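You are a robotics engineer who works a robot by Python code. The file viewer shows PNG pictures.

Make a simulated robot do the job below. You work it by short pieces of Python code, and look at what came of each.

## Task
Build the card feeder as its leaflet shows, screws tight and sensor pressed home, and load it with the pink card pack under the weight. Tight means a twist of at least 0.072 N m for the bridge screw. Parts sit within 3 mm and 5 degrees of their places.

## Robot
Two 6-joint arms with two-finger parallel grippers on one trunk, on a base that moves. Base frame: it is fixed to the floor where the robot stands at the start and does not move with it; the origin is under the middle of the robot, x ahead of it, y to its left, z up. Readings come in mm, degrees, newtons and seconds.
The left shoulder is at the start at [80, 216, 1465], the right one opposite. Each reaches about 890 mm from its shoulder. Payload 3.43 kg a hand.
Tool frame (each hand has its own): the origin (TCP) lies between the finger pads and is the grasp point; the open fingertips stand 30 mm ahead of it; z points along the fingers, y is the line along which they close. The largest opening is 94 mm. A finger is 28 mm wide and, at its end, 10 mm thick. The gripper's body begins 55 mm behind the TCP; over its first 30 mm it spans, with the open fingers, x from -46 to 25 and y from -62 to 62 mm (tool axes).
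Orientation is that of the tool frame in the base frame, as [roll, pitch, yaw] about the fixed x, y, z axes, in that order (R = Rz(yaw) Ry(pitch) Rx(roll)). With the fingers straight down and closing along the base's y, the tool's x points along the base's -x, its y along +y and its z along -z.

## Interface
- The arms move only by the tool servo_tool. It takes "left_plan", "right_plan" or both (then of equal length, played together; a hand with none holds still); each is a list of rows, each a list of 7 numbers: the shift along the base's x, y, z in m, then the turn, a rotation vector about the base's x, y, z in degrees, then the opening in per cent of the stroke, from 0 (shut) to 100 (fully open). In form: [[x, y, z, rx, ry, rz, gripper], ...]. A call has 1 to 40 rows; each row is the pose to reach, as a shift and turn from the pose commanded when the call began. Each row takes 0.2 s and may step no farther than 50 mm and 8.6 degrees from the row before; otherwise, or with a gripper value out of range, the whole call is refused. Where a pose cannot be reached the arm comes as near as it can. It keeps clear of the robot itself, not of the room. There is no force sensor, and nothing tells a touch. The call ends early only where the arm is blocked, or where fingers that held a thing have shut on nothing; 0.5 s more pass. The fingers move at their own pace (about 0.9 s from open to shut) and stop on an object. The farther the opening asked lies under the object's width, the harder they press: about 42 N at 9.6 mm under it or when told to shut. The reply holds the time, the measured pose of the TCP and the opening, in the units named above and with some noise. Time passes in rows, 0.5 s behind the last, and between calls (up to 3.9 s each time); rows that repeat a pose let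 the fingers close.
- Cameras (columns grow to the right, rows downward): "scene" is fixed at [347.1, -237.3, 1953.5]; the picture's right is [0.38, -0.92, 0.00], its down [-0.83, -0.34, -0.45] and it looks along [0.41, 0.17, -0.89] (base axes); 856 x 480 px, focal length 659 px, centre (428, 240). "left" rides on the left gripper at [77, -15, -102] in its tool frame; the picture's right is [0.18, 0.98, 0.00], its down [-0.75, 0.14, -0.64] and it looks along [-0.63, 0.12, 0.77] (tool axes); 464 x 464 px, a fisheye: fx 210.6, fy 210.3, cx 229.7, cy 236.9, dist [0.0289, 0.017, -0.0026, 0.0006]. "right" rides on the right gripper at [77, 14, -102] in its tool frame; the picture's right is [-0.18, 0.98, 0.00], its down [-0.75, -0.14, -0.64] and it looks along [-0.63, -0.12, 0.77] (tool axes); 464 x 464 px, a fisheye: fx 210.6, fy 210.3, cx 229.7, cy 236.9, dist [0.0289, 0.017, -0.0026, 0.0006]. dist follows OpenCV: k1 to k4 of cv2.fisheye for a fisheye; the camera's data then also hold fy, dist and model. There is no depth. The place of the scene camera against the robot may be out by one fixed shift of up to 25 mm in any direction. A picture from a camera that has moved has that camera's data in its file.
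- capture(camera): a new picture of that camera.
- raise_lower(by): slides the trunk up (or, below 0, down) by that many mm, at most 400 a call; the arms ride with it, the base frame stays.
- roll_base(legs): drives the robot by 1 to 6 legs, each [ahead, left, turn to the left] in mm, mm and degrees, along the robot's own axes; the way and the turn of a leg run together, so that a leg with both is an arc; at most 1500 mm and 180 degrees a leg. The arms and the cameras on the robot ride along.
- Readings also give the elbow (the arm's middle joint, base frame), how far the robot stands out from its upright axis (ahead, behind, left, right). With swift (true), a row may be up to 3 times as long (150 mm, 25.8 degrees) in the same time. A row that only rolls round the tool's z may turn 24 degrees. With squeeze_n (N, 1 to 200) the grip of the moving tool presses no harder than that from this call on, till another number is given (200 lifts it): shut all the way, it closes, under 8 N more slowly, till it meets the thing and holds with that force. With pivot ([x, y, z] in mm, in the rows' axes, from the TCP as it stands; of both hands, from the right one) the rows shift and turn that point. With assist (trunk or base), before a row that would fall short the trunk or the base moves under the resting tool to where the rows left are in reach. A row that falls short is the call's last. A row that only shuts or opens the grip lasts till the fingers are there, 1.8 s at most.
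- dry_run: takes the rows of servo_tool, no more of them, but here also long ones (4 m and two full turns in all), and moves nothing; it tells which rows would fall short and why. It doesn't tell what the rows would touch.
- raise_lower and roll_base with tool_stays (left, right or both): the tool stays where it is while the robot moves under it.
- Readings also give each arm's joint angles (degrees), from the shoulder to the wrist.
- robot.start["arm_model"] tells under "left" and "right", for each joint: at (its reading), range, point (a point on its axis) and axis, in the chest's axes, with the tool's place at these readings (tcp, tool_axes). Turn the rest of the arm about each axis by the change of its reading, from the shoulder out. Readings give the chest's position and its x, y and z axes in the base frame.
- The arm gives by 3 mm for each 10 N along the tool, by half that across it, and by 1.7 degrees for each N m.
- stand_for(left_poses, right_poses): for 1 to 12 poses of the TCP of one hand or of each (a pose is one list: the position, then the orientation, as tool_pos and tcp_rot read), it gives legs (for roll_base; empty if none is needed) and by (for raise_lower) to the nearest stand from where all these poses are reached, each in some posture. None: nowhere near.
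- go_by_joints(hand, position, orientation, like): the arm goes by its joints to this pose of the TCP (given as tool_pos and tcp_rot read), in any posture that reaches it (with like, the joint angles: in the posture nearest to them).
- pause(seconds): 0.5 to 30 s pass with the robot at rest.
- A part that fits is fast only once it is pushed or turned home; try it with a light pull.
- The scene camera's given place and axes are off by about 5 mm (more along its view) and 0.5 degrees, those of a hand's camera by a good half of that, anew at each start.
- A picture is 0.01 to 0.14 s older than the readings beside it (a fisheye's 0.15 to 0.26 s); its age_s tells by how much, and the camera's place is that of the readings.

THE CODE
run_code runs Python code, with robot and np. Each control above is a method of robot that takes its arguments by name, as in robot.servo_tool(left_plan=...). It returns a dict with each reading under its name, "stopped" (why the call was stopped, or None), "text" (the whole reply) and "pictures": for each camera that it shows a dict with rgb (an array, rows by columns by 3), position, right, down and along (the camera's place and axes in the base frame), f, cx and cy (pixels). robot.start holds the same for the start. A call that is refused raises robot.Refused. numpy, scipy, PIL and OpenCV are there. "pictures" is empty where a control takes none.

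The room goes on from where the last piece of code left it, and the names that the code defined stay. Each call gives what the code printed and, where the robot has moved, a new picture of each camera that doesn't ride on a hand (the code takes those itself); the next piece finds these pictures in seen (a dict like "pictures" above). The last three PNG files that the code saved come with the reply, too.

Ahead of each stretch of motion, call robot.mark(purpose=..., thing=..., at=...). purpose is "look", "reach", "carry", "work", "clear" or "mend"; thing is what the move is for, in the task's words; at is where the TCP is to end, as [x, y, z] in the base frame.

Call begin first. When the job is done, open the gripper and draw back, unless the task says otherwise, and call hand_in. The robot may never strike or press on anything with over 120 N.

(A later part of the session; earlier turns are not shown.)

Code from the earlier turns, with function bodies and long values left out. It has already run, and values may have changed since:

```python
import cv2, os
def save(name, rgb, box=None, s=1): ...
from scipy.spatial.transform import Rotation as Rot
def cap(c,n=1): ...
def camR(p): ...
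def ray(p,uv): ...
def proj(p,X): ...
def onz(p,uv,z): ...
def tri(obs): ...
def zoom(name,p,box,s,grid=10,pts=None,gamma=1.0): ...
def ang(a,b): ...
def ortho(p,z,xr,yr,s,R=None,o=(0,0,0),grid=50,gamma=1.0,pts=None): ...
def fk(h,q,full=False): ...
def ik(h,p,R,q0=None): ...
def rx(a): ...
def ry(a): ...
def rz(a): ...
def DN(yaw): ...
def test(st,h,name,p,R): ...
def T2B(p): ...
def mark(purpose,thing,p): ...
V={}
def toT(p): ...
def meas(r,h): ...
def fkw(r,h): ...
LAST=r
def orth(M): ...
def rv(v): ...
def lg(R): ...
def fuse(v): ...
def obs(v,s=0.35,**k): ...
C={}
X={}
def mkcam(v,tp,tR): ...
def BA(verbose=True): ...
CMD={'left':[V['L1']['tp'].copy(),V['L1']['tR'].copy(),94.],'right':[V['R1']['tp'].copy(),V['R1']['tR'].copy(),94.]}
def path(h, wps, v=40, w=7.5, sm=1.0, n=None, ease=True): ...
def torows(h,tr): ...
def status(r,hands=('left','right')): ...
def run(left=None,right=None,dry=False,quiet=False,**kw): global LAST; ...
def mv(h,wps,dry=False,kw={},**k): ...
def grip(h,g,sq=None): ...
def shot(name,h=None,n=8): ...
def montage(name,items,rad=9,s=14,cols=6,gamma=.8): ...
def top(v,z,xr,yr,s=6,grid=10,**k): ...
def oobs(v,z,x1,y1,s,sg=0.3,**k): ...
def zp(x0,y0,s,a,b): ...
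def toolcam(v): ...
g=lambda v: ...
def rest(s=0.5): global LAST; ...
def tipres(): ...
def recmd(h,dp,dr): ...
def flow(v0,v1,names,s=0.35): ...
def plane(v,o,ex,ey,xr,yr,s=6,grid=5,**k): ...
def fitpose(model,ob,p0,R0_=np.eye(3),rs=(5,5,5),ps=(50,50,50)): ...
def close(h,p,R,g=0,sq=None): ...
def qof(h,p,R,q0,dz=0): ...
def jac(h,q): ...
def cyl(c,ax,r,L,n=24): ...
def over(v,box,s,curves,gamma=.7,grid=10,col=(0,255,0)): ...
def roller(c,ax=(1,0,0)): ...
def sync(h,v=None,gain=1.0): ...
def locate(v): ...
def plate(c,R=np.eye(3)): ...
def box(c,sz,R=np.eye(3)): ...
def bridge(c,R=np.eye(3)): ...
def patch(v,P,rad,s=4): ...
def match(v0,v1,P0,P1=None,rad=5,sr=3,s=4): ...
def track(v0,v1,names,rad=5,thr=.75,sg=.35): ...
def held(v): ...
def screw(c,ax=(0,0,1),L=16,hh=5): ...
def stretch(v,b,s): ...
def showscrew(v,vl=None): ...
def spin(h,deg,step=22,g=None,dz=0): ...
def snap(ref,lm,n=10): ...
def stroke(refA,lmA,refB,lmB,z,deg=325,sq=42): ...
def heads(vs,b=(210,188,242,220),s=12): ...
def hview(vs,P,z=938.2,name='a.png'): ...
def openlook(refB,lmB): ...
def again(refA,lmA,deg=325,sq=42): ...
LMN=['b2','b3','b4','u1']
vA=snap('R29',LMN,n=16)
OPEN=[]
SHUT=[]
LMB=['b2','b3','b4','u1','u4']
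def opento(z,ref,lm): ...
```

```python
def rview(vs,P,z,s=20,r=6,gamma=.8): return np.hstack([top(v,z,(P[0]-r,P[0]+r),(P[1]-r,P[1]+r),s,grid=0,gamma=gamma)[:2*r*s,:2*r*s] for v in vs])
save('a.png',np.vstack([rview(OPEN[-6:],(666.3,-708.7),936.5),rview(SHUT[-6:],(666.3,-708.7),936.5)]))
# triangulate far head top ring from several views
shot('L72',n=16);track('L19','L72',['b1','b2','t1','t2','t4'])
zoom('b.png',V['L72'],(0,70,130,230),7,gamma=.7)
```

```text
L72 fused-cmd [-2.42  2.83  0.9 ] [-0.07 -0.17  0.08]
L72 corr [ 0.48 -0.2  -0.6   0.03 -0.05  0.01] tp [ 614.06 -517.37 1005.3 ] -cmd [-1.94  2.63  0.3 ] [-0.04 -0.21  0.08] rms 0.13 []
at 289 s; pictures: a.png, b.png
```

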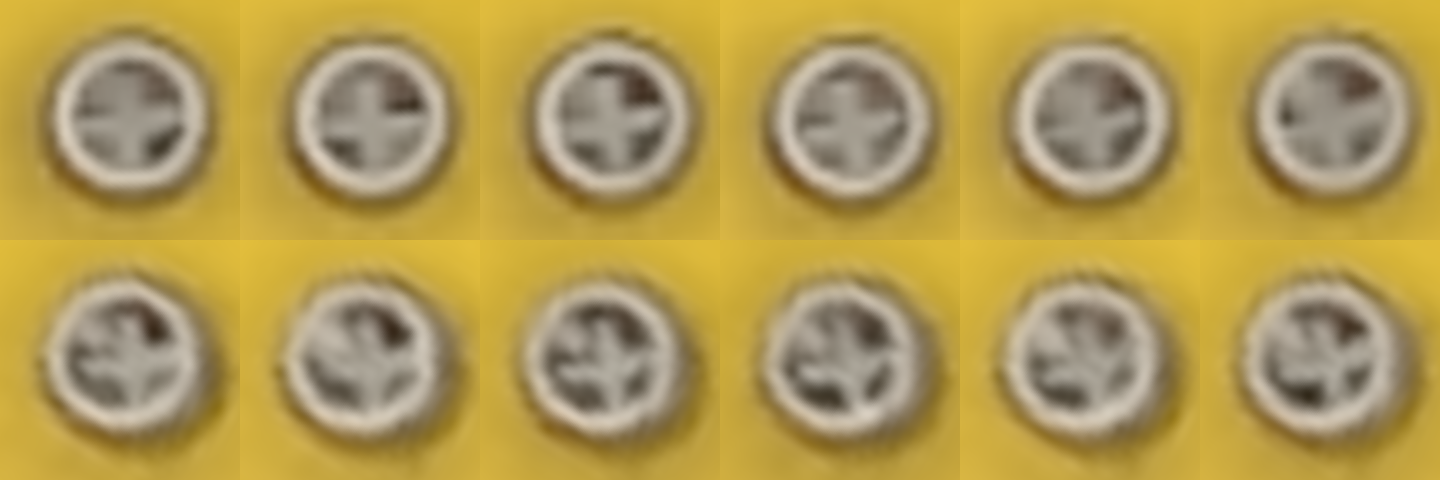

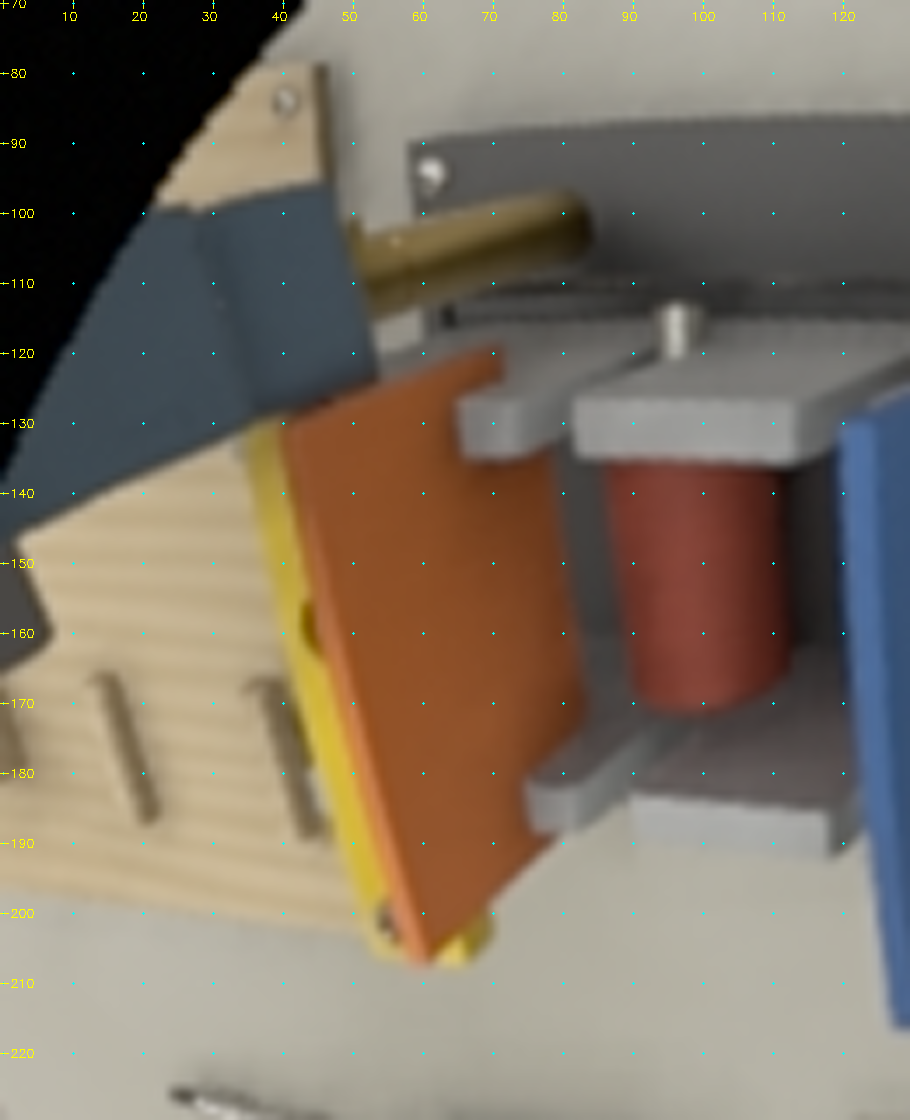

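```python
again(vA,LMN,334)
rest();status(LAST,['right'])
grip('right',14);OPEN.append(snap('R30',LMB,n=12))
hview(OPEN[-6:],X['pN']);hview(SHUT[-6:],X['pN'],name='b.png')
```

```text
t 292.9 rows 18
  right cmd [ 566.6 -709.3  964.7] err [-0.44 -0.87  0.1 ] [-0.1   0.02  0.2 ] gap 7.7 q [-1.1, -10.9, 0.0, 119.8, 0.0, -108.8, -166.1] chest 1464.3
R72 fused-cmd [-0.81 -0.47  0.44] [-0.08  0.02  0.18]
R72 corr [ 0.67  0.59 -0.12  0.01 -0.02  0.03] tp [ 566.46 -709.18  965.02] -cmd [-0.14  0.12  0.32] [-0.08  0.01  0.2 ] rms 0.12 []
t 296.7 rows 17
  right cmd [ 566.6 -709.3  964.7] err [ 1.21  0.03 -0.9 ] [ 0.04 -0.19 -0.  ] gap 7.7 q [-1.0, -10.8, 0.0, 119.7, 0.0, -108.7, 168.1] chest 1464.3
[-0.0001, 0.0, 1.0]
  right cmd [ 566.6 -709.3  964.7] err [ 1.21  0.03 -0.9 ] [ 0.16 -0.27 -0.1 ] gap 7.6 q [-1.0, -10.8, 0.0, 119.7, 0.1, -108.7, 168.2] chest 1464.3
t 297.9 rows 1
  right cmd [ 566.6 -709.3  964.7] err [ 1.09  0.37 -0.9 ] [ 0.12 -0.08 -0.1 ] gap 13.4 q [-1.0, -10.8, 0.0, 119.6, 0.1, -108.8, 168.3] chest 1464.3
R73 fused-cmd [ 0.92  0.37 -0.83] [ 0.08 -0.04 -0.12]
R73 corr [-0.42 -0.07  1.28 -0.03  0.01 -0.01] tp [ 567.11 -708.99  965.16] -cmd [0.51 0.31 0.46] [ 0.05 -0.03 -0.13] rms 0.21 []
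at 298 s; pictures: scene, a.png, b.png
```

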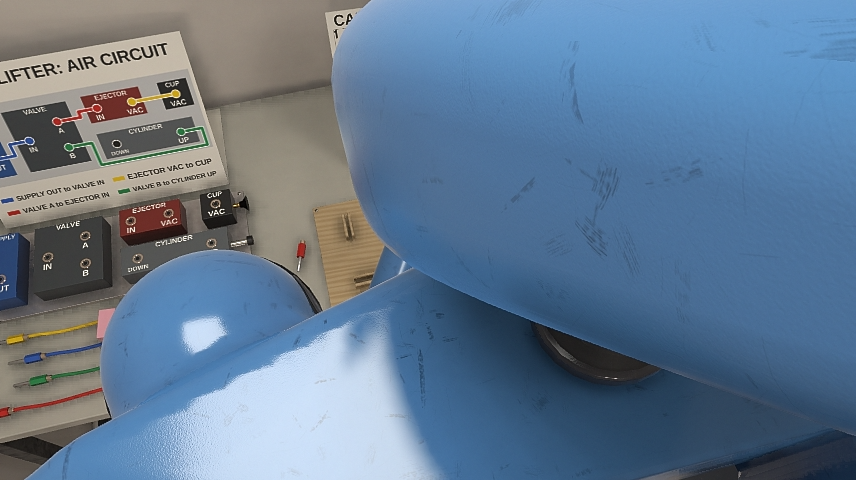

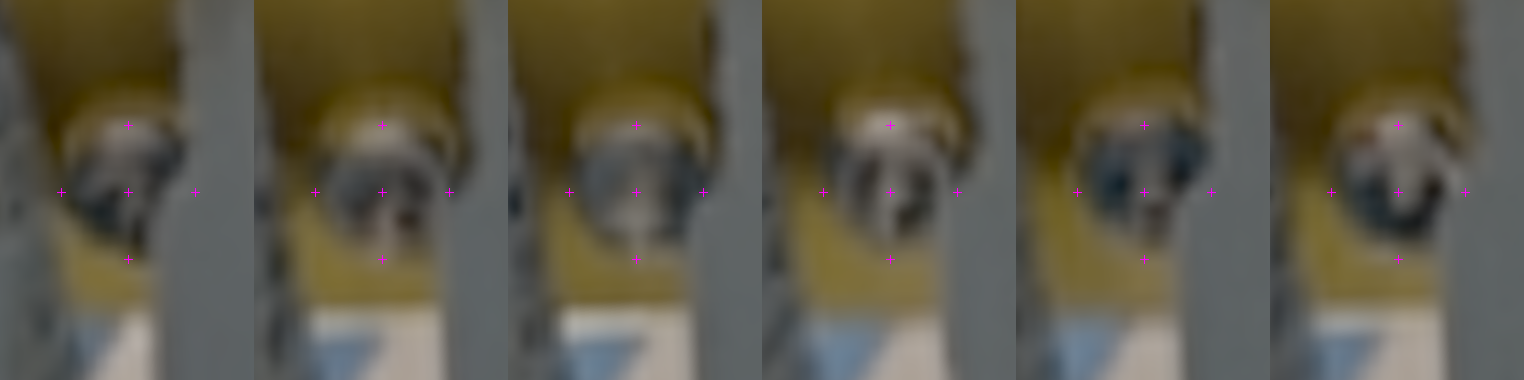

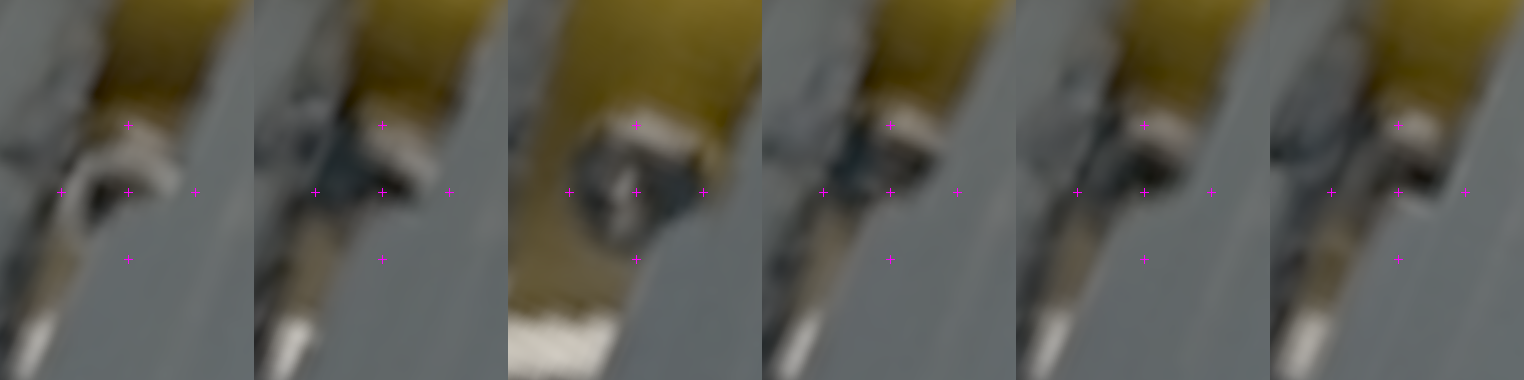

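```python
mark('reach','second bridge screw',(666.2,-708.7,965))
tr=path('right',[((566.6,-709.3,990),None,14,9),((616,-709,991),DN(-84),None,20,21),((666.2,-708.7,989),DN(0),None,20,21)],sm=.7)
run(right=tr,swift=True)
mv('right',[((666.2,-708.7,965.3),None,None,7)],sm=.7)
rest();shot('R80',n=16);track('R22','R80',['b1','b2','b3','u1','u4'],thr=.6)
shot('L80',n=16);track('L19','L80',['b1','b2','t1','t2','t4'])
hview(['R80'],X['pF']);save('b.png',rview(['R80'],(566.5,-709.3),936.5,s=30))
sc=screw((566.5,-709.3,936.5),hh=3.3)[:2]
save('c.png',np.hstack([over('L80',(20,97,55,132),14,sc),zoom(None,V['L80'],(20,97,55,132),14,gamma=.8,grid=0),zoom(None,V['L32'],(20,97,55,132),14,gamma=.8,grid=0)]))
```

```text
t 300.9 rows 13
  right cmd [ 666.2 -708.7  989. ] err [0.3  1.18 1.6 ] [-0.1  0.3  0.1] gap 13.5 q [-1.0, 5.8, 0.0, 106.7, -0.1, -112.7, 0.9] chest 1464.3
t 302.2 rows 5
  right cmd [ 666.2 -708.7  965.3] err [-0.13  0.26  2.  ] [-0.1  0.3 -0.1] gap 13.5 q [-0.9, 5.0, 0.0, 103.3, -0.1, -108.6, 1.0] chest 1464.3
R80 fused-cmd [0.46 0.19 2.11] [-0.08  0.3  -0.09]
lost b2 0.2
lost b3 0.57
R80 corr [ 0.01 -0.46 -0.81 -0.01 -0.01 -0.01] tp [ 666.66 -708.97  966.6 ] -cmd [ 0.46 -0.27  1.3 ] [-0.08  0.29 -0.11] rms 0.11 []
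L80 fused-cmd [-2.06  2.57  0.9 ] [-0.07 -0.16  0.08]
L80 corr [ 0.41  0.05 -0.54  0.03 -0.04  0.  ] tp [ 614.35 -517.38 1005.36] -cmd [-1.65  2.62  0.36] [-0.04 -0.19  0.08] rms 0.12 []
at 303 s; pictures: scene, a.png, b.png, c.png
```

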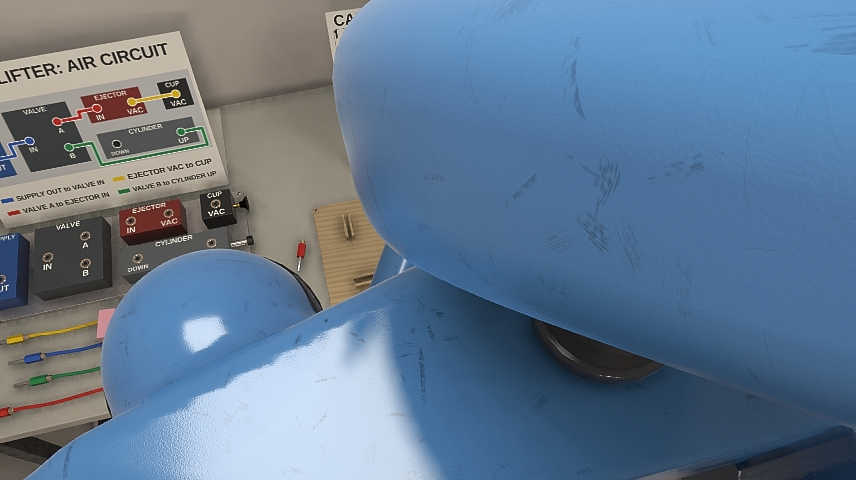

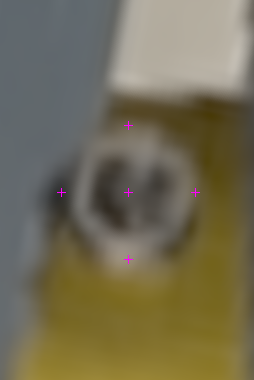

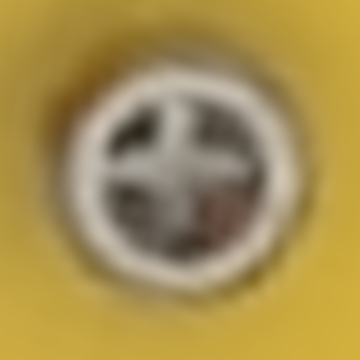

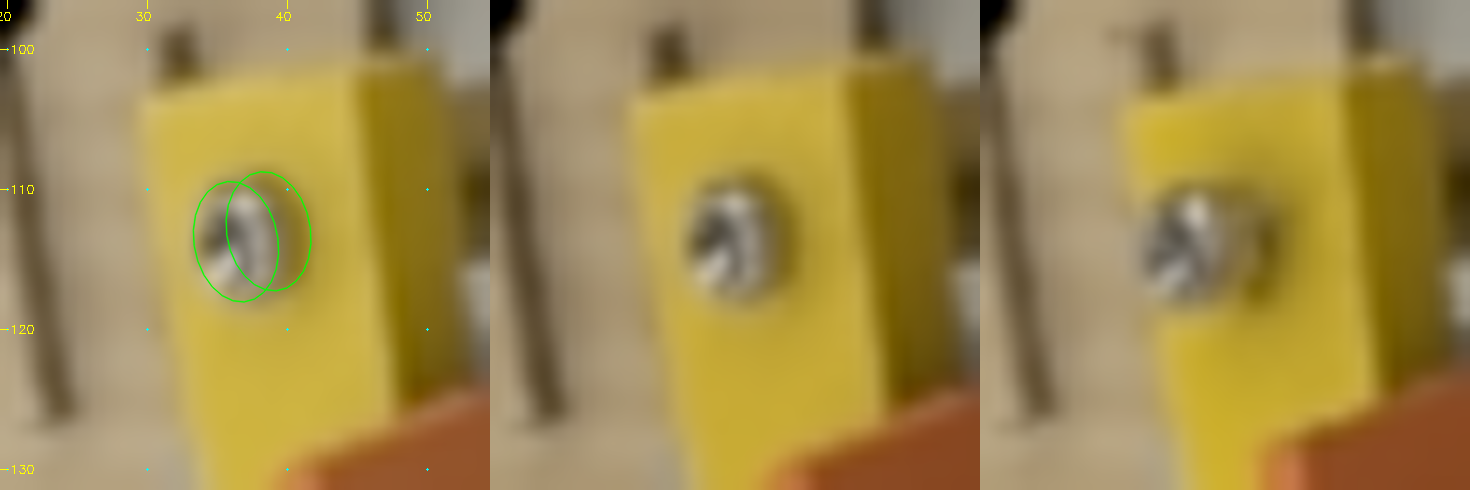

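```python
import inspect
print(CMD['right'][0], CMD['right'][2], CMD['left'][0], CMD['left'][2])
status(LAST)
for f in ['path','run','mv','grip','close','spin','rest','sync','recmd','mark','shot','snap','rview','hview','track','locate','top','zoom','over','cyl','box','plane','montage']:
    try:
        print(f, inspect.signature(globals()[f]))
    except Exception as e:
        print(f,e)
print(sorted(V.keys()))
print({k:np.round(v,1).tolist() for k,v in X.items()})
```

```text
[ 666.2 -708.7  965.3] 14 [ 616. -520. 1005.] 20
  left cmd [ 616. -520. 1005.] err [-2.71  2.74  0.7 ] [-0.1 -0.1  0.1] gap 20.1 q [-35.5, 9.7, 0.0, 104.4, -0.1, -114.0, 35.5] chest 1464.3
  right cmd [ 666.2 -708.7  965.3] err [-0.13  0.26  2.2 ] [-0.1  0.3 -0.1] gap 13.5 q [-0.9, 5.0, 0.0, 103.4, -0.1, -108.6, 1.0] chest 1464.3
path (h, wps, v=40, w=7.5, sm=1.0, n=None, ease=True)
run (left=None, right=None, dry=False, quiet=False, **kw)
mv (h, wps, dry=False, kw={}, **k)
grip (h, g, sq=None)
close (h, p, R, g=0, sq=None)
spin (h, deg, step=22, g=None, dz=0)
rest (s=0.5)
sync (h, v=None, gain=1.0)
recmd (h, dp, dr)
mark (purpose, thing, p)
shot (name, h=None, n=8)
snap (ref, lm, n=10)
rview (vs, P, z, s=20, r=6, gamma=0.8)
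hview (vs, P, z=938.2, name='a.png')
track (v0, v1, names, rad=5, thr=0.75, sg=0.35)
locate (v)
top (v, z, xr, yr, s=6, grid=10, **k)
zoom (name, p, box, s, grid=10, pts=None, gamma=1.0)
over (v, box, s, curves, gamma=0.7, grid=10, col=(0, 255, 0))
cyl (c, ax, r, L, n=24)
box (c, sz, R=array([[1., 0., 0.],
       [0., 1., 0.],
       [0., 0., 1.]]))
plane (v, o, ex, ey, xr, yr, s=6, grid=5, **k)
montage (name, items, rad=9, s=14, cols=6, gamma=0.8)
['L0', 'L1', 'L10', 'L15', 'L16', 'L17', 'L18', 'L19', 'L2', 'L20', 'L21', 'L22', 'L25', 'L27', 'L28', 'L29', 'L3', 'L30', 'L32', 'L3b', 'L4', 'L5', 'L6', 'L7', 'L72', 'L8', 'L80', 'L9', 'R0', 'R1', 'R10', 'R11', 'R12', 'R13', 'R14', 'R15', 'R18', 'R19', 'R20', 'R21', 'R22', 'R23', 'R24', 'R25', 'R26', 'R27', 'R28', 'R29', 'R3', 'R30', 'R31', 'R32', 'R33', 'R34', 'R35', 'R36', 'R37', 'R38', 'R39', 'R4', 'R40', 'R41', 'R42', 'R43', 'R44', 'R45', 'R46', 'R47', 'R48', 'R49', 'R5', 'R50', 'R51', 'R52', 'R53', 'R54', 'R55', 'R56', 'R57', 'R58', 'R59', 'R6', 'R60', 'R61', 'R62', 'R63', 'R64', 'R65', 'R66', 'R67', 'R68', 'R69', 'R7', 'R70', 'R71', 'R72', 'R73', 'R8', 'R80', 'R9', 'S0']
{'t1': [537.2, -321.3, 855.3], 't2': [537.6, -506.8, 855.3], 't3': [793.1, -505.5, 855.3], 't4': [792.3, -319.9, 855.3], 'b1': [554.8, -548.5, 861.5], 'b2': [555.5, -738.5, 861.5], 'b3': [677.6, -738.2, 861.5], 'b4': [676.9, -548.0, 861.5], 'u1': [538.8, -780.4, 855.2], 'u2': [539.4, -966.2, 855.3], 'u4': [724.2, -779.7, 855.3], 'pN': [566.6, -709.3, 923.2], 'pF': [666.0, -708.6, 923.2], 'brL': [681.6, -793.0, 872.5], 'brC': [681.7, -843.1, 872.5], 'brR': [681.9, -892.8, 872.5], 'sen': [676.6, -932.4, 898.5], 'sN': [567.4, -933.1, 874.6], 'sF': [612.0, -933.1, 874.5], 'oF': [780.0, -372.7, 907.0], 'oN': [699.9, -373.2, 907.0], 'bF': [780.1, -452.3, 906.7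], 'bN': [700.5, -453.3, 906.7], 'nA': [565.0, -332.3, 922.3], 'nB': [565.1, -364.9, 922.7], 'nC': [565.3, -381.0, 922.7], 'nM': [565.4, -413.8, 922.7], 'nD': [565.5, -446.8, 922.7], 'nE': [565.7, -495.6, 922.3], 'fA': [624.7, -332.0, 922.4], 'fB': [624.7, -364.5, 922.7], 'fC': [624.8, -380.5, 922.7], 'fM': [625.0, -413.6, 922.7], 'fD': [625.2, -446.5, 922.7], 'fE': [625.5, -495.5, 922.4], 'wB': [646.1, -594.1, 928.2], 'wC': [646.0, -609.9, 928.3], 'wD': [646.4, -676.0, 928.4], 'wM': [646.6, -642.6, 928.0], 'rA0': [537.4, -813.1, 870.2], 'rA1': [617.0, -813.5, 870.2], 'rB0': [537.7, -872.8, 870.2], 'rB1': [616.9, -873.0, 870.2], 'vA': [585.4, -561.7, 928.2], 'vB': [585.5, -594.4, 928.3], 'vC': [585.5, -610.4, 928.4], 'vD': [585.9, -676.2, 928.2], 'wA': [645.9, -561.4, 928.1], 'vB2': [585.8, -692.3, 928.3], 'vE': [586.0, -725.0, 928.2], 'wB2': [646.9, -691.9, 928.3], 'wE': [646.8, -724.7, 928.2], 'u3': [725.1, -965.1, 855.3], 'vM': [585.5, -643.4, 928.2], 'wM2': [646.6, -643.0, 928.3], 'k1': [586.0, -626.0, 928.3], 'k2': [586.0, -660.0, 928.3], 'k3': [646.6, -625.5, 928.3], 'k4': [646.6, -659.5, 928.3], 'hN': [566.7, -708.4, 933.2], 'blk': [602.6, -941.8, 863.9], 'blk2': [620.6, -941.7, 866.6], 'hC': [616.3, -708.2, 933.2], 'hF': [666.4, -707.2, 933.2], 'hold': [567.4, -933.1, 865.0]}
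at 303 s; pictures: none, as the robot has not moved
```

```python
shot('R81',n=8)
save('a.png',V['R81']['rgb'] if isinstance(V['R81'],dict) else V['R81'],None,2)
print(type(V['R81']), type(C['R81']))
print(V['R81'].keys() if isinstance(V['R81'],dict) else '')
print(C['R81'].keys() if isinstance(C['R81'],dict) else '')
save('b.png',V['S0']['rgb'],None,2)
import os
print(os.getcwd(), sorted(os.listdir('.')))
```

```text
R81 fused-cmd [0.46 0.19 2.11] [-0.08  0.3  -0.09]
<class 'dict'> <class 'dict'>
dict_keys(['position', 'right', 'down', 'along', 'f', 'cx', 'cy', 'fy', 'dist', 'model', 'age_s', 'rgb', 'f32', 'hand', 'r', 'cmd', 'tp', 'tR', 'sig', 'mp', 'mR'])
dict_keys(['position', 'right', 'down', 'along', 'f', 'cx', 'cy', 'fy', 'dist', 'model', 'age_s', 'rgb', 'f32', 'hand', 'r', 'cmd', 'tp', 'tR', 'sig', 'mp', 'mR'])
/workdir/runs/start0 ['.link', '.mark', '.new', '.shown', 'a.png', 'b.png', 'c.png', 'now.json', 'pics', 'printed.txt']
at 303 s; pictures: a.png, b.png
```

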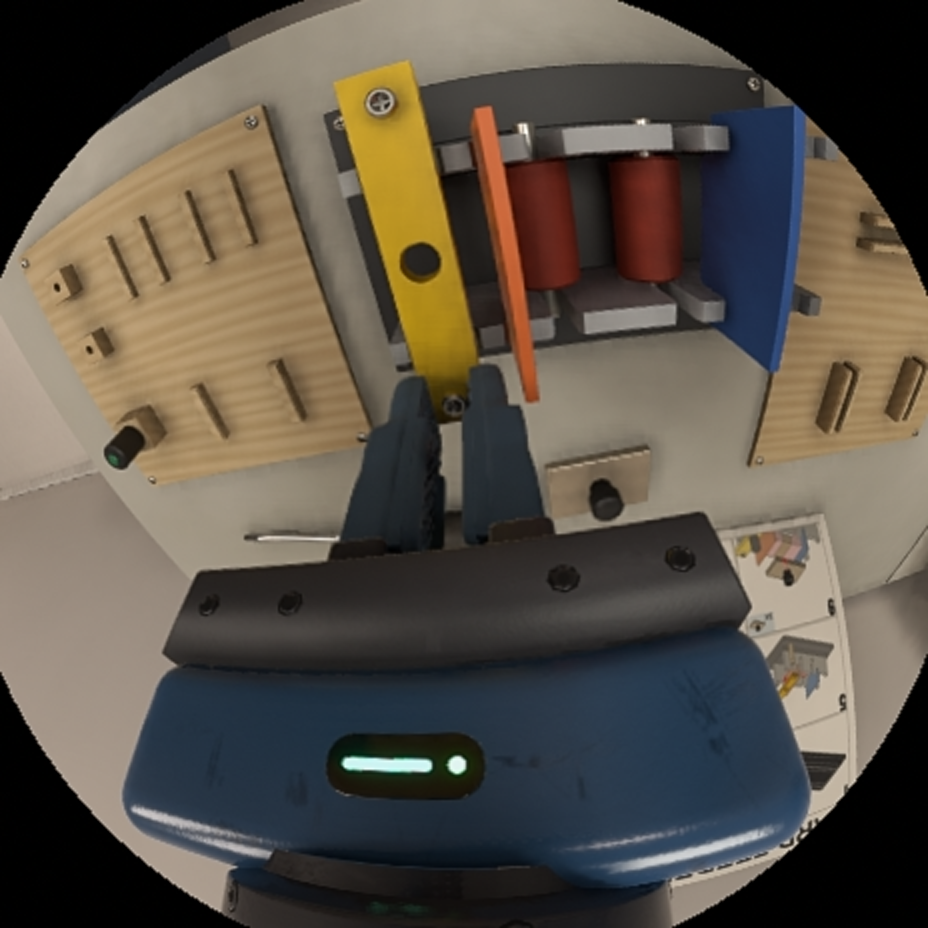

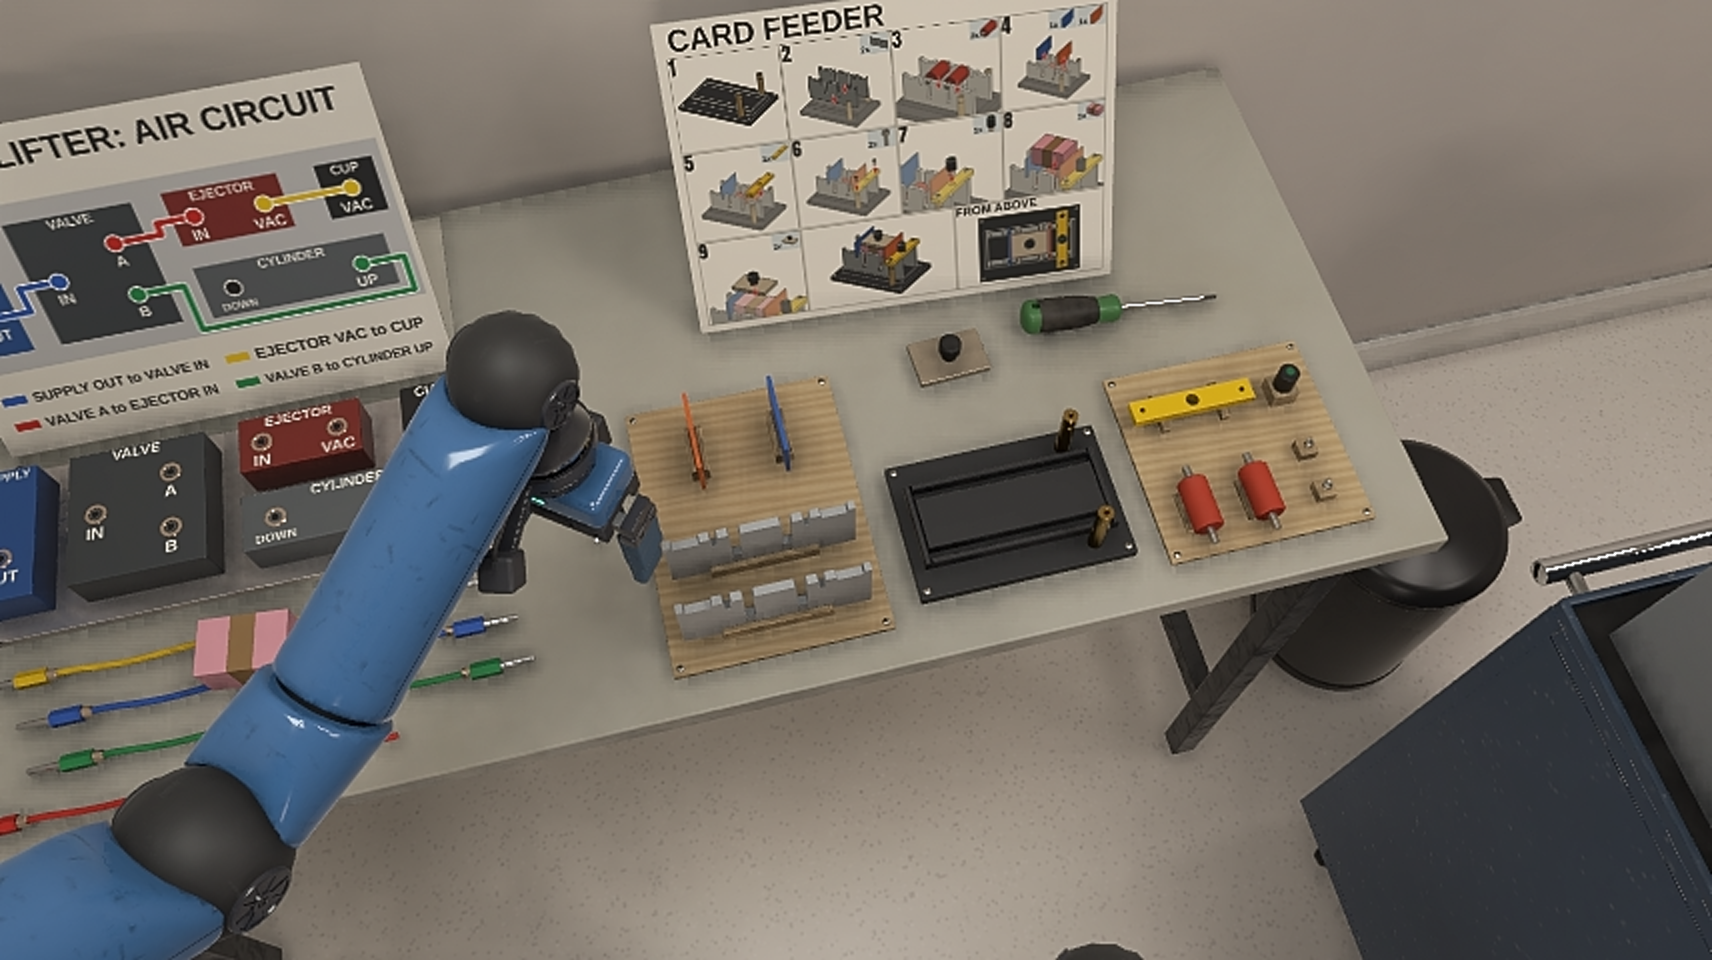

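```python
rview(['R81'],(666.3,-708.7),936.5)
p=np.array([666.2,-708.7,964.0])
mark('work','far bridge screw',p)
close('right',p,DN(0),0,42)
status(LAST,['right'])
shot('R82',n=10)
run(right=spin('right',135))
status(LAST,['right'])
shot('R83',n=16)
print(V['R82']['r'].keys() if isinstance(V['R82']['r'],dict) else type(V['R82']['r']))
```

```text
t 303.6 rows 2
  right cmd [ 666.2 -708.7  964. ] err [-0.56 -0.67  0.9 ] [-0.1  0.3 -0.1] gap 7.9 q [-0.9, 4.8, 0.0, 103.2, -0.1, -108.3, 1.0] chest 1464.3
  right cmd [ 666.2 -708.7  964. ] err [-0.56 -0.67  0.9 ] [-0.1  0.3 -0.1] gap 7.9 q [-0.9, 4.8, 0.0, 103.2, -0.1, -108.3, 1.0] chest 1464.3
R82 fused-cmd [-0.02 -0.02  0.83] [-0.14  0.27 -0.04]
t 305.6 rows 8
  right cmd [ 666.2 -708.7  964. ] err [-0.36 -1.06  0.8 ] [-0.07 -0.21  0.1 ] gap 7.9 q [-0.9, 4.6, 0.0, 103.4, -0.2, -107.9, 135.8] chest 1464.2
  right cmd [ 666.2 -708.7  964. ] err [-0.36 -1.06  0.8 ] [-0.07 -0.21  0.1 ] gap 7.9 q [-0.9, 4.6, 0.0, 103.4, -0.2, -107.9, 135.8] chest 1464.2
R83 fused-cmd [-0.19 -0.79  0.1 ] [-0.14 -0.18  0.15]
dict_keys(['stopped', 'text', 't', 'left_tool_pos', 'left_tcp_rot', 'left_finger_gap', 'left_joint angles', 'left_elbow', 'right_tool_pos', 'right_tcp_rot', 'right_finger_gap', 'right_joint angles', 'right_elbow', "right joints allow a turn about the tool's z of", 'trunk travel left (down, up)', 'robot x, y, heading', 'stands out', 'chest position', 'chest axes', 'pictures'])
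at 306 s; pictures: scene
```

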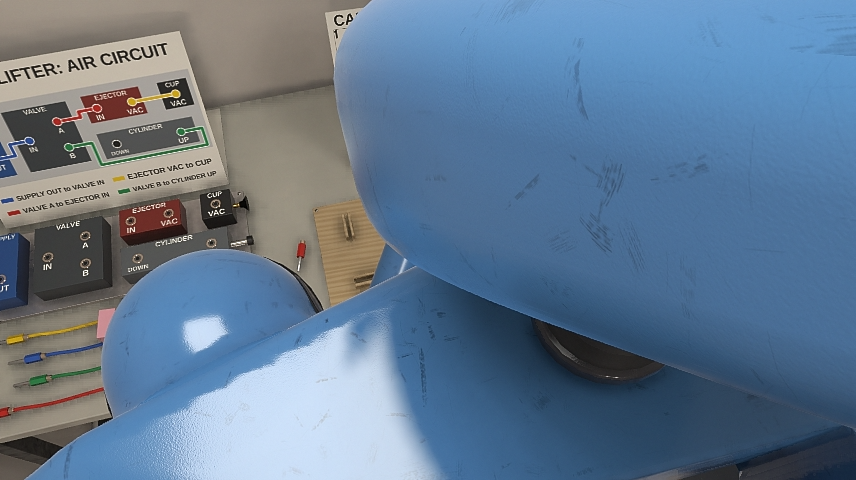

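```python
def rd(h,n=20):
    E=[];Q=[]
    for i in range(n):
        r=robot.capture(camera=h)
        p,R=meas(r,h)[:2]
        E.append(np.r_[p-CMD[h][0],lg(R@CMD[h][1].T)]);Q.append(r[h+'_joint angles'])
    E=np.array(E);Q=np.array(Q)
    print('t',r['t'],'err',E.mean(0).round(3),'+-',(E.std(0)/np.sqrt(n)).round(3),'q',Q.mean(0).round(2))
    return E.mean(0)
e1=rd('right',20)
mark('clear','far bridge screw',CMD['right'][0])
grip('right',20)
e2=rd('right',20)
shot('R84',n=8)
rview(['R81','R83','R84'],(666.3,-708.7),936.5)
save('b.png',V['R84']['rgb'],None,2)
```

```text
Traceback (most recent call last):
  File "code90", line 10, in <module>
    e1=rd('right',20)
  File "code90", line 5, in rd
    p,R=meas(r,h)[:2]
        ~~~~^^^^^
  File "code8", line 8, in meas
    def meas(r,h): return np.array(r[h+'_tool_pos'],float)@Rt, Rt.T@Rot.from_euler('xyz',r[h+'_tcp_rot'],degrees=True).as_matrix()
                                   ~^^^^^^^^^^^^^^^
KeyError: 'right_tool_pos'
at 306 s; pictures: none, as the robot has not moved
```

```python
r=robot.capture(camera='right')
print(r.keys()); print(r['text'][:600])
def rd(h,n=20):
    E=[]
    for i in range(n):
        q=robot.capture(camera=h)['pictures'][h]
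        E.append(np.r_[q['position'],q['right'],q['down'],q['along']])
    E=np.array(E)
    return E
E1=rd('right',20)
print(E1.mean(0).round(4),E1.std(0).round(4))
```

```text
dict_keys(['stopped', 'text', 'taken', 'pictures'])
taken
[ 981.8  -104.6  1065.      0.94   -0.33    0.     -0.26   -0.72    0.64   -0.21   -0.61   -0.77] [0. 0. 0. 0. 0. 0. 0. 0. 0. 0. 0. 0.]
at 306 s; pictures: none, as the robot has not moved
```

```python
mark('clear','far bridge screw',CMD['right'][0])
grip('right',24)
status(LAST,['right'])
shot('R84',n=12)
rview(['R81','R83','R84'],(666.3,-708.7),936.5)
save('b.png',V['R84']['rgb'],None,2)
```

```text
t 306.4 rows 1
  right cmd [ 666.2 -708.7  964. ] err [-0.2  -0.68  0.9 ] [-0.21 -0.21 -0.  ] gap 23.5 q [-1.0, 4.6, 0.0, 103.5, -0.2, -107.9, 136.0] chest 1464.2
  right cmd [ 666.2 -708.7  964. ] err [-0.2  -0.68  0.9 ] [-0.21 -0.21 -0.  ] gap 23.5 q [-1.0, 4.6, 0.0, 103.5, -0.2, -107.9, 136.0] chest 1464.2
R84 fused-cmd [-0.02 -0.41  0.19] [-0.25 -0.19 -0.  ]
at 306 s; pictures: scene, b.png
```

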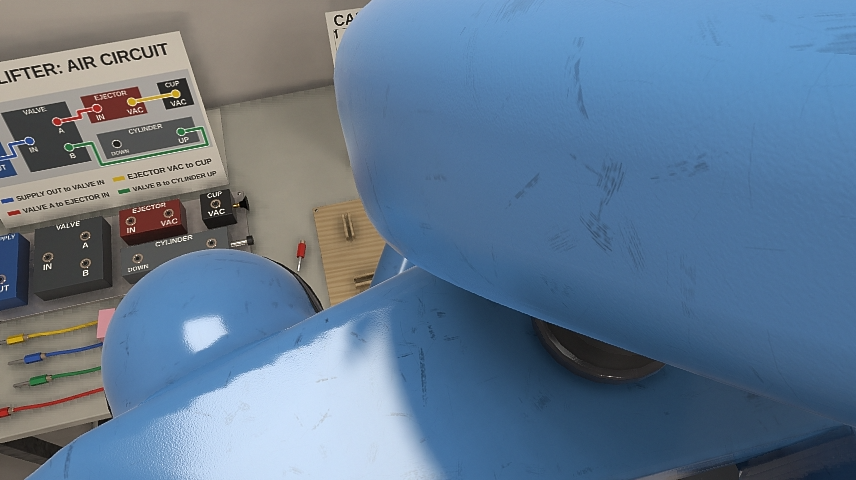

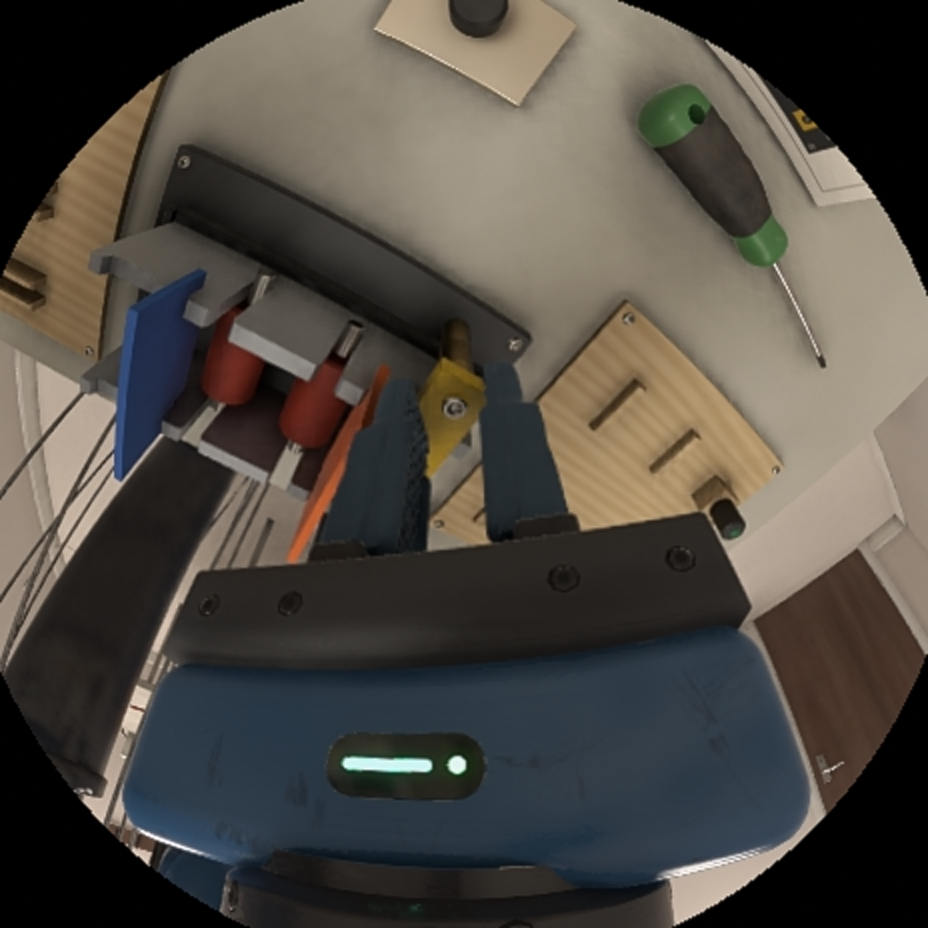

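```python
im=rview(['R81','R83','R84'],(666.3,-708.7),936.5)
print(type(im), getattr(im,'shape',None))
if im is not None: save('a.png',im,None,1)
import cv2
from scipy.optimize import least_squares
def relmove(v0,v1,zfun=lambda uv:854.):
    a=cv2.cvtColor(V[v0]['rgb'],cv2.COLOR_RGB2GRAY); b=cv2.cvtColor(V[v1]['rgb'],cv2.COLOR_RGB2GRAY)
    m=np.zeros_like(a); cv2.circle(m,(230,237),225,255,-1)
    cv2.fillPoly(m,[np.array([[185,175],[270,170],[300,250],[365,248],[415,400],[400,464],[50,464],[50,380],[90,275],[150,265]])],0)
    p0=cv2.goodFeaturesToTrack(a,200,0.02,6,mask=m)
    p1,st,er=cv2.calcOpticalFlowPyrLK(a,b,p0,None,winSize=(11,11),maxLevel=1,criteria=(3,50,0.001))
    p0=p0[st[:,0]==1,0];p1=p1[st[:,0]==1,0]
    return p0,p1
p0,p1=relmove('R83','R84')
print(len(p0))
c=C['R83']
P=[];k=[]
for i,uv in enumerate(p0):
    q=onz(c,uv,856.)
    infeeder=(540<q[0]<690 and -730<q[1]<-500)
    if 495<q[0]<860 and -1000<q[1]<-300 and not infeeder: P.append(q);k.append(i)
P=np.array(P);print(len(P))
tp=np.array(c['tp'])
def res(x):
    R=Rot.from_rotvec(np.radians(x[3:])).as_matrix()
    Q=(P-tp-x[:3])@R+tp
    return (np.array([proj(c,q) for q in Q]).reshape(-1,2)-p1[k]).ravel()
s=least_squares(res,np.zeros(6),loss='soft_l1',f_scale=0.05)
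J=s.jac;cov=np.linalg.inv(J.T@J)*np.mean(s.fun**2)
print(s.x.round(3),np.sqrt(np.diag(cov)).round(3),np.sqrt(np.mean(s.fun**2)))
```

```text
<class 'numpy.ndarray'> (240, 720, 3)
129
54
[ 0.05  0.13 -0.36 -0.1  -0.14 -2.45] [14.71 12.54  8.26  4.75  5.38  1.66] 9.281585944582762
at 306 s; pictures: a.png
```

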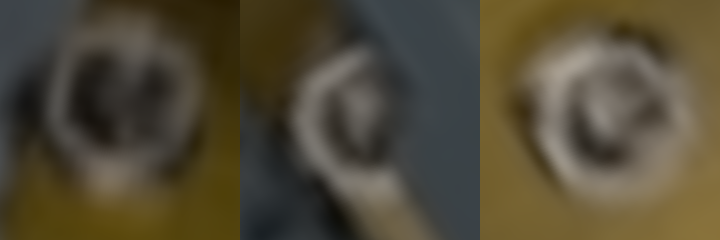

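```python
mark('reach','sensor',(676.6,-932.4,910))
mv('right',[((666.8,-711,973),DN(-135),24,10),((667,-735,976),DN(-130),24,25),((664,-785,975),DN(-105),32,30)])
rest()
shot('R85',n=14)
save('a.png',V['R85']['rgb'],None,2)
im=np.vstack([np.hstack([rview(['R85'],(666.3,-708.7),936.5),rview(['R85'],(566.6,-709.3),936.5)]),np.hstack([rview(['R80'],(566.6,-709.3),936.5),rview(['R81'],(566.6,-709.3),936.5)])])
save('b.png',im,None,1)
```

```text
t 308.4 rows 8
  right cmd [ 664. -785.  975.] err [-0.93 -0.68 -0.7 ] [ 0.1  -0.03 -0.1 ] gap 31.4 q [10.8, 5.7, 0.0, 104.0, 0.2, -109.8, 94.3] chest 1464.6
R85 fused-cmd [-0.26  0.32 -0.33] [ 0.05  0.   -0.06]
at 309 s; pictures: scene, a.png, b.png
```

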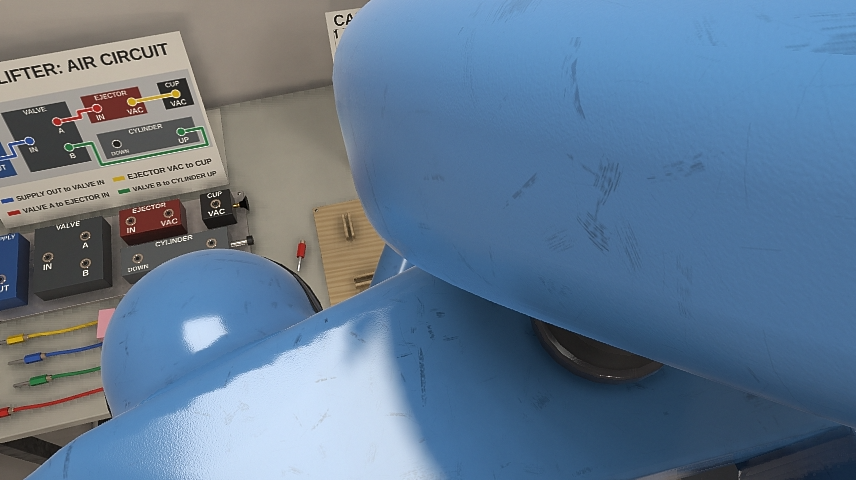

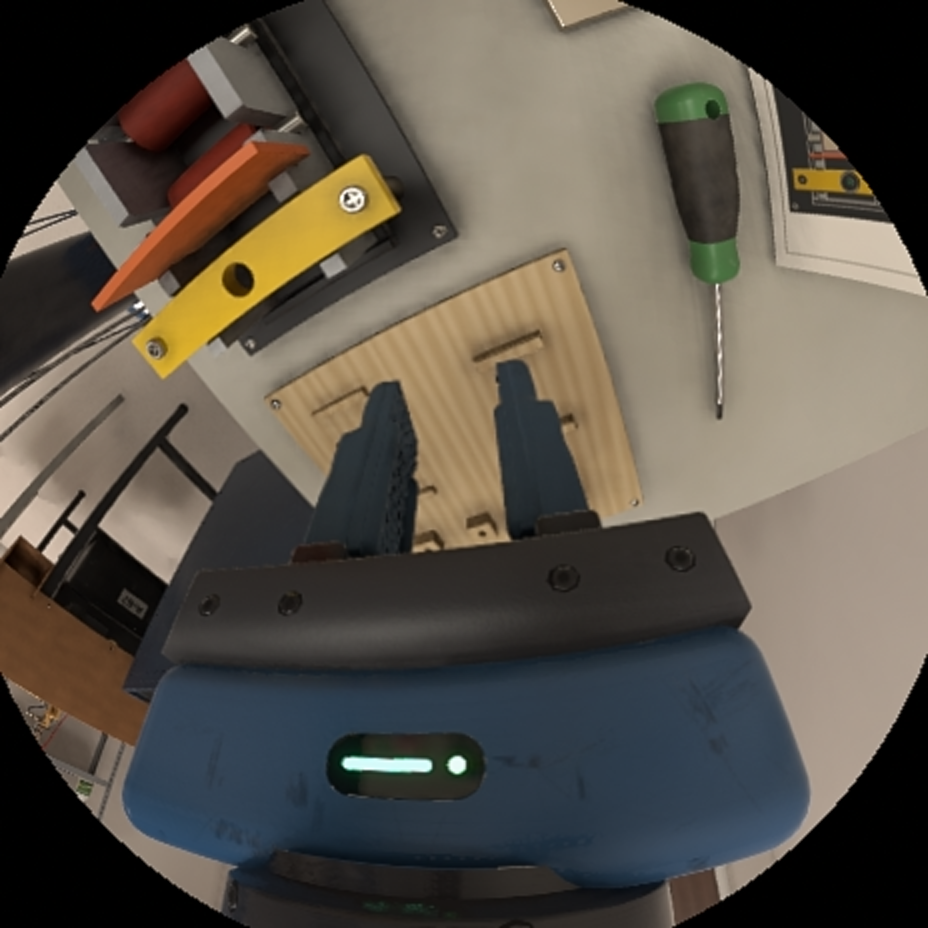

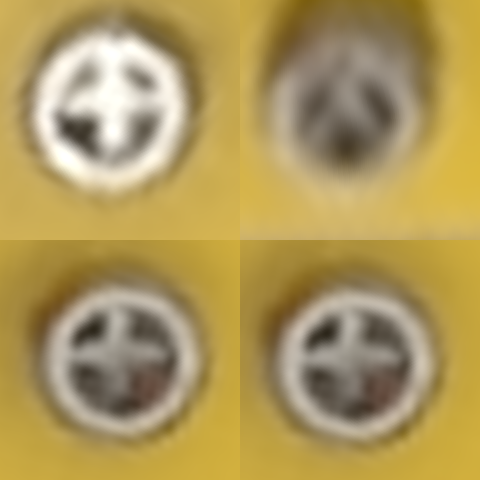

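```python
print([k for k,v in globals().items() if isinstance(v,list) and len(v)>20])
for n in sorted([k for k in V if k[0]=='R' and k[1:].isdigit()],key=lambda s:int(s[1:])):
    v=V[n]
    if int(n[1:])>=24:
        try:
            cm=v['cmd']; yaw=np.degrees(np.arctan2(-cm[1][1,0],-cm[1][0,0]))
            print(n,round(v['r']['t'],1),np.round(cm[0],1),round(yaw),cm[2],v['r']['right_finger_gap'],lg(v['mR']@cm[1].T).round(2))
        except Exception as e: print(n,e)
```

```text
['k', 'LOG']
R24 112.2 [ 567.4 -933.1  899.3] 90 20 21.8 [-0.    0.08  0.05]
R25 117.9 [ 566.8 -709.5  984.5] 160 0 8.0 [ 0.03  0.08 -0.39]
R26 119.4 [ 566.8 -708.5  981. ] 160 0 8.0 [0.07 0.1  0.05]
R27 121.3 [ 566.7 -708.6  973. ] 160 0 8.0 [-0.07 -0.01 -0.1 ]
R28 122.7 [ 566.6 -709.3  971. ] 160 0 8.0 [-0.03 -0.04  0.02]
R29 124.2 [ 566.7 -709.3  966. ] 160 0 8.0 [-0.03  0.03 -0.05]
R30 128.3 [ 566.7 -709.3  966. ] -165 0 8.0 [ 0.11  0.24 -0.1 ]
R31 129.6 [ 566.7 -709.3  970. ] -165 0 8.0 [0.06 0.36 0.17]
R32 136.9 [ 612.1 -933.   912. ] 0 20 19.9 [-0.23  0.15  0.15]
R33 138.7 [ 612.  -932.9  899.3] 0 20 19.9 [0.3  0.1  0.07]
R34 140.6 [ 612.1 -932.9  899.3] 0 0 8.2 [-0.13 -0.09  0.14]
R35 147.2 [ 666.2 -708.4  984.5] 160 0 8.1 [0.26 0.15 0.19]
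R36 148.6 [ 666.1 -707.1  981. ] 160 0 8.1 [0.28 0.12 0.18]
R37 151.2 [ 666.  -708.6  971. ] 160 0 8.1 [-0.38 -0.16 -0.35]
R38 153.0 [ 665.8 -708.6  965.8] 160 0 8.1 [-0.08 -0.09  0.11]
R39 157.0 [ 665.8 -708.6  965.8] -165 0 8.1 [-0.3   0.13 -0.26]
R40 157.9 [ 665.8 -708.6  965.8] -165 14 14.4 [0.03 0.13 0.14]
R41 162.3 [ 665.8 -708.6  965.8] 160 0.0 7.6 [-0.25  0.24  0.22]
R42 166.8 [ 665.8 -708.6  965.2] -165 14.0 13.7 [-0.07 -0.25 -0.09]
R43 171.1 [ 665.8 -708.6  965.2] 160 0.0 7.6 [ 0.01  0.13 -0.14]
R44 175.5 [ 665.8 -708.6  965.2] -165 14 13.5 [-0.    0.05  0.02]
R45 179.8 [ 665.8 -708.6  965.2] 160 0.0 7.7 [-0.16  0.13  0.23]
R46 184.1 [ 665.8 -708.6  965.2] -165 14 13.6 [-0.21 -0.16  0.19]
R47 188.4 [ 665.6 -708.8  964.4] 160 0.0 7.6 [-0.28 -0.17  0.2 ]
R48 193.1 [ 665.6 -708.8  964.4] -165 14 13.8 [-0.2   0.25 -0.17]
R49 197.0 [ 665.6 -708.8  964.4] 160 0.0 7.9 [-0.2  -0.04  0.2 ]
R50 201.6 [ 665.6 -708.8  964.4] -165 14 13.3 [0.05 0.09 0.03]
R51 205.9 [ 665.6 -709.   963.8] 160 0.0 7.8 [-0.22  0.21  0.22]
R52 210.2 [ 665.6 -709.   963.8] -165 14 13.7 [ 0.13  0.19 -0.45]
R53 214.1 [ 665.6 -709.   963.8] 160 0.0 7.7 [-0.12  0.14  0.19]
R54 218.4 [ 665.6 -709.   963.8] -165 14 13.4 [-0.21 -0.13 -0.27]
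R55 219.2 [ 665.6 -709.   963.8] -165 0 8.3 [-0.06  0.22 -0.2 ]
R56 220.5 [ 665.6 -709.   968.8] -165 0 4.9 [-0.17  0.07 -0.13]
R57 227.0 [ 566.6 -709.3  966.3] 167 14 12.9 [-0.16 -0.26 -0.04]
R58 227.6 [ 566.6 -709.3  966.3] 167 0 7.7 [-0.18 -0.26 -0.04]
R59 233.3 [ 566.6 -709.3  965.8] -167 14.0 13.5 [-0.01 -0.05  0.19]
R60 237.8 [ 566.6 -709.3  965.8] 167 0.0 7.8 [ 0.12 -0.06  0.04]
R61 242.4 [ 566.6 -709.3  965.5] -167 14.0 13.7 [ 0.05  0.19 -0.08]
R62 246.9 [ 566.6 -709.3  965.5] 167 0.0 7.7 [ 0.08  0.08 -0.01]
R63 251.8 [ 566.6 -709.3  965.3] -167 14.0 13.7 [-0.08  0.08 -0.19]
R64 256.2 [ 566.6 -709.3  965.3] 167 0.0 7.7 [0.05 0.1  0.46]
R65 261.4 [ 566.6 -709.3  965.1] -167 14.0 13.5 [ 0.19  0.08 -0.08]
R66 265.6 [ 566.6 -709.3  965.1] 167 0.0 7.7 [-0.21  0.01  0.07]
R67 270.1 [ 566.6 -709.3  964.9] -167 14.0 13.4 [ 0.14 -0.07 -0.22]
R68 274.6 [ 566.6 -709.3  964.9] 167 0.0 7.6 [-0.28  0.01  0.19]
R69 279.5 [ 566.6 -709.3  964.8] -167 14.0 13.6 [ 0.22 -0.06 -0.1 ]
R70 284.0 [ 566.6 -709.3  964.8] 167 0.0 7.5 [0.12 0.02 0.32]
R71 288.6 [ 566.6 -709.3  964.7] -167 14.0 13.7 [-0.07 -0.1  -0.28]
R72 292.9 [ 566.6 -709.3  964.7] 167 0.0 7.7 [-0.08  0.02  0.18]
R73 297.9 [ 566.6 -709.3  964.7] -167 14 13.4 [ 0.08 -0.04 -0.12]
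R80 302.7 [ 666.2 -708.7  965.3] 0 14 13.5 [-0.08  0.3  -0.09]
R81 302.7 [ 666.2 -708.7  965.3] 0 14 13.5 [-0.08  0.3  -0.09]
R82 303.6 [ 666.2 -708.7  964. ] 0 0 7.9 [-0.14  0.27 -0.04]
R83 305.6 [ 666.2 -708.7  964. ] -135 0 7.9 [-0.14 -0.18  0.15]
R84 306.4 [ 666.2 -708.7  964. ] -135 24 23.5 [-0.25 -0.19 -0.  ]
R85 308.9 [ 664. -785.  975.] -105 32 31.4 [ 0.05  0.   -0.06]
at 309 s; pictures: none, as the robot has not moved
```

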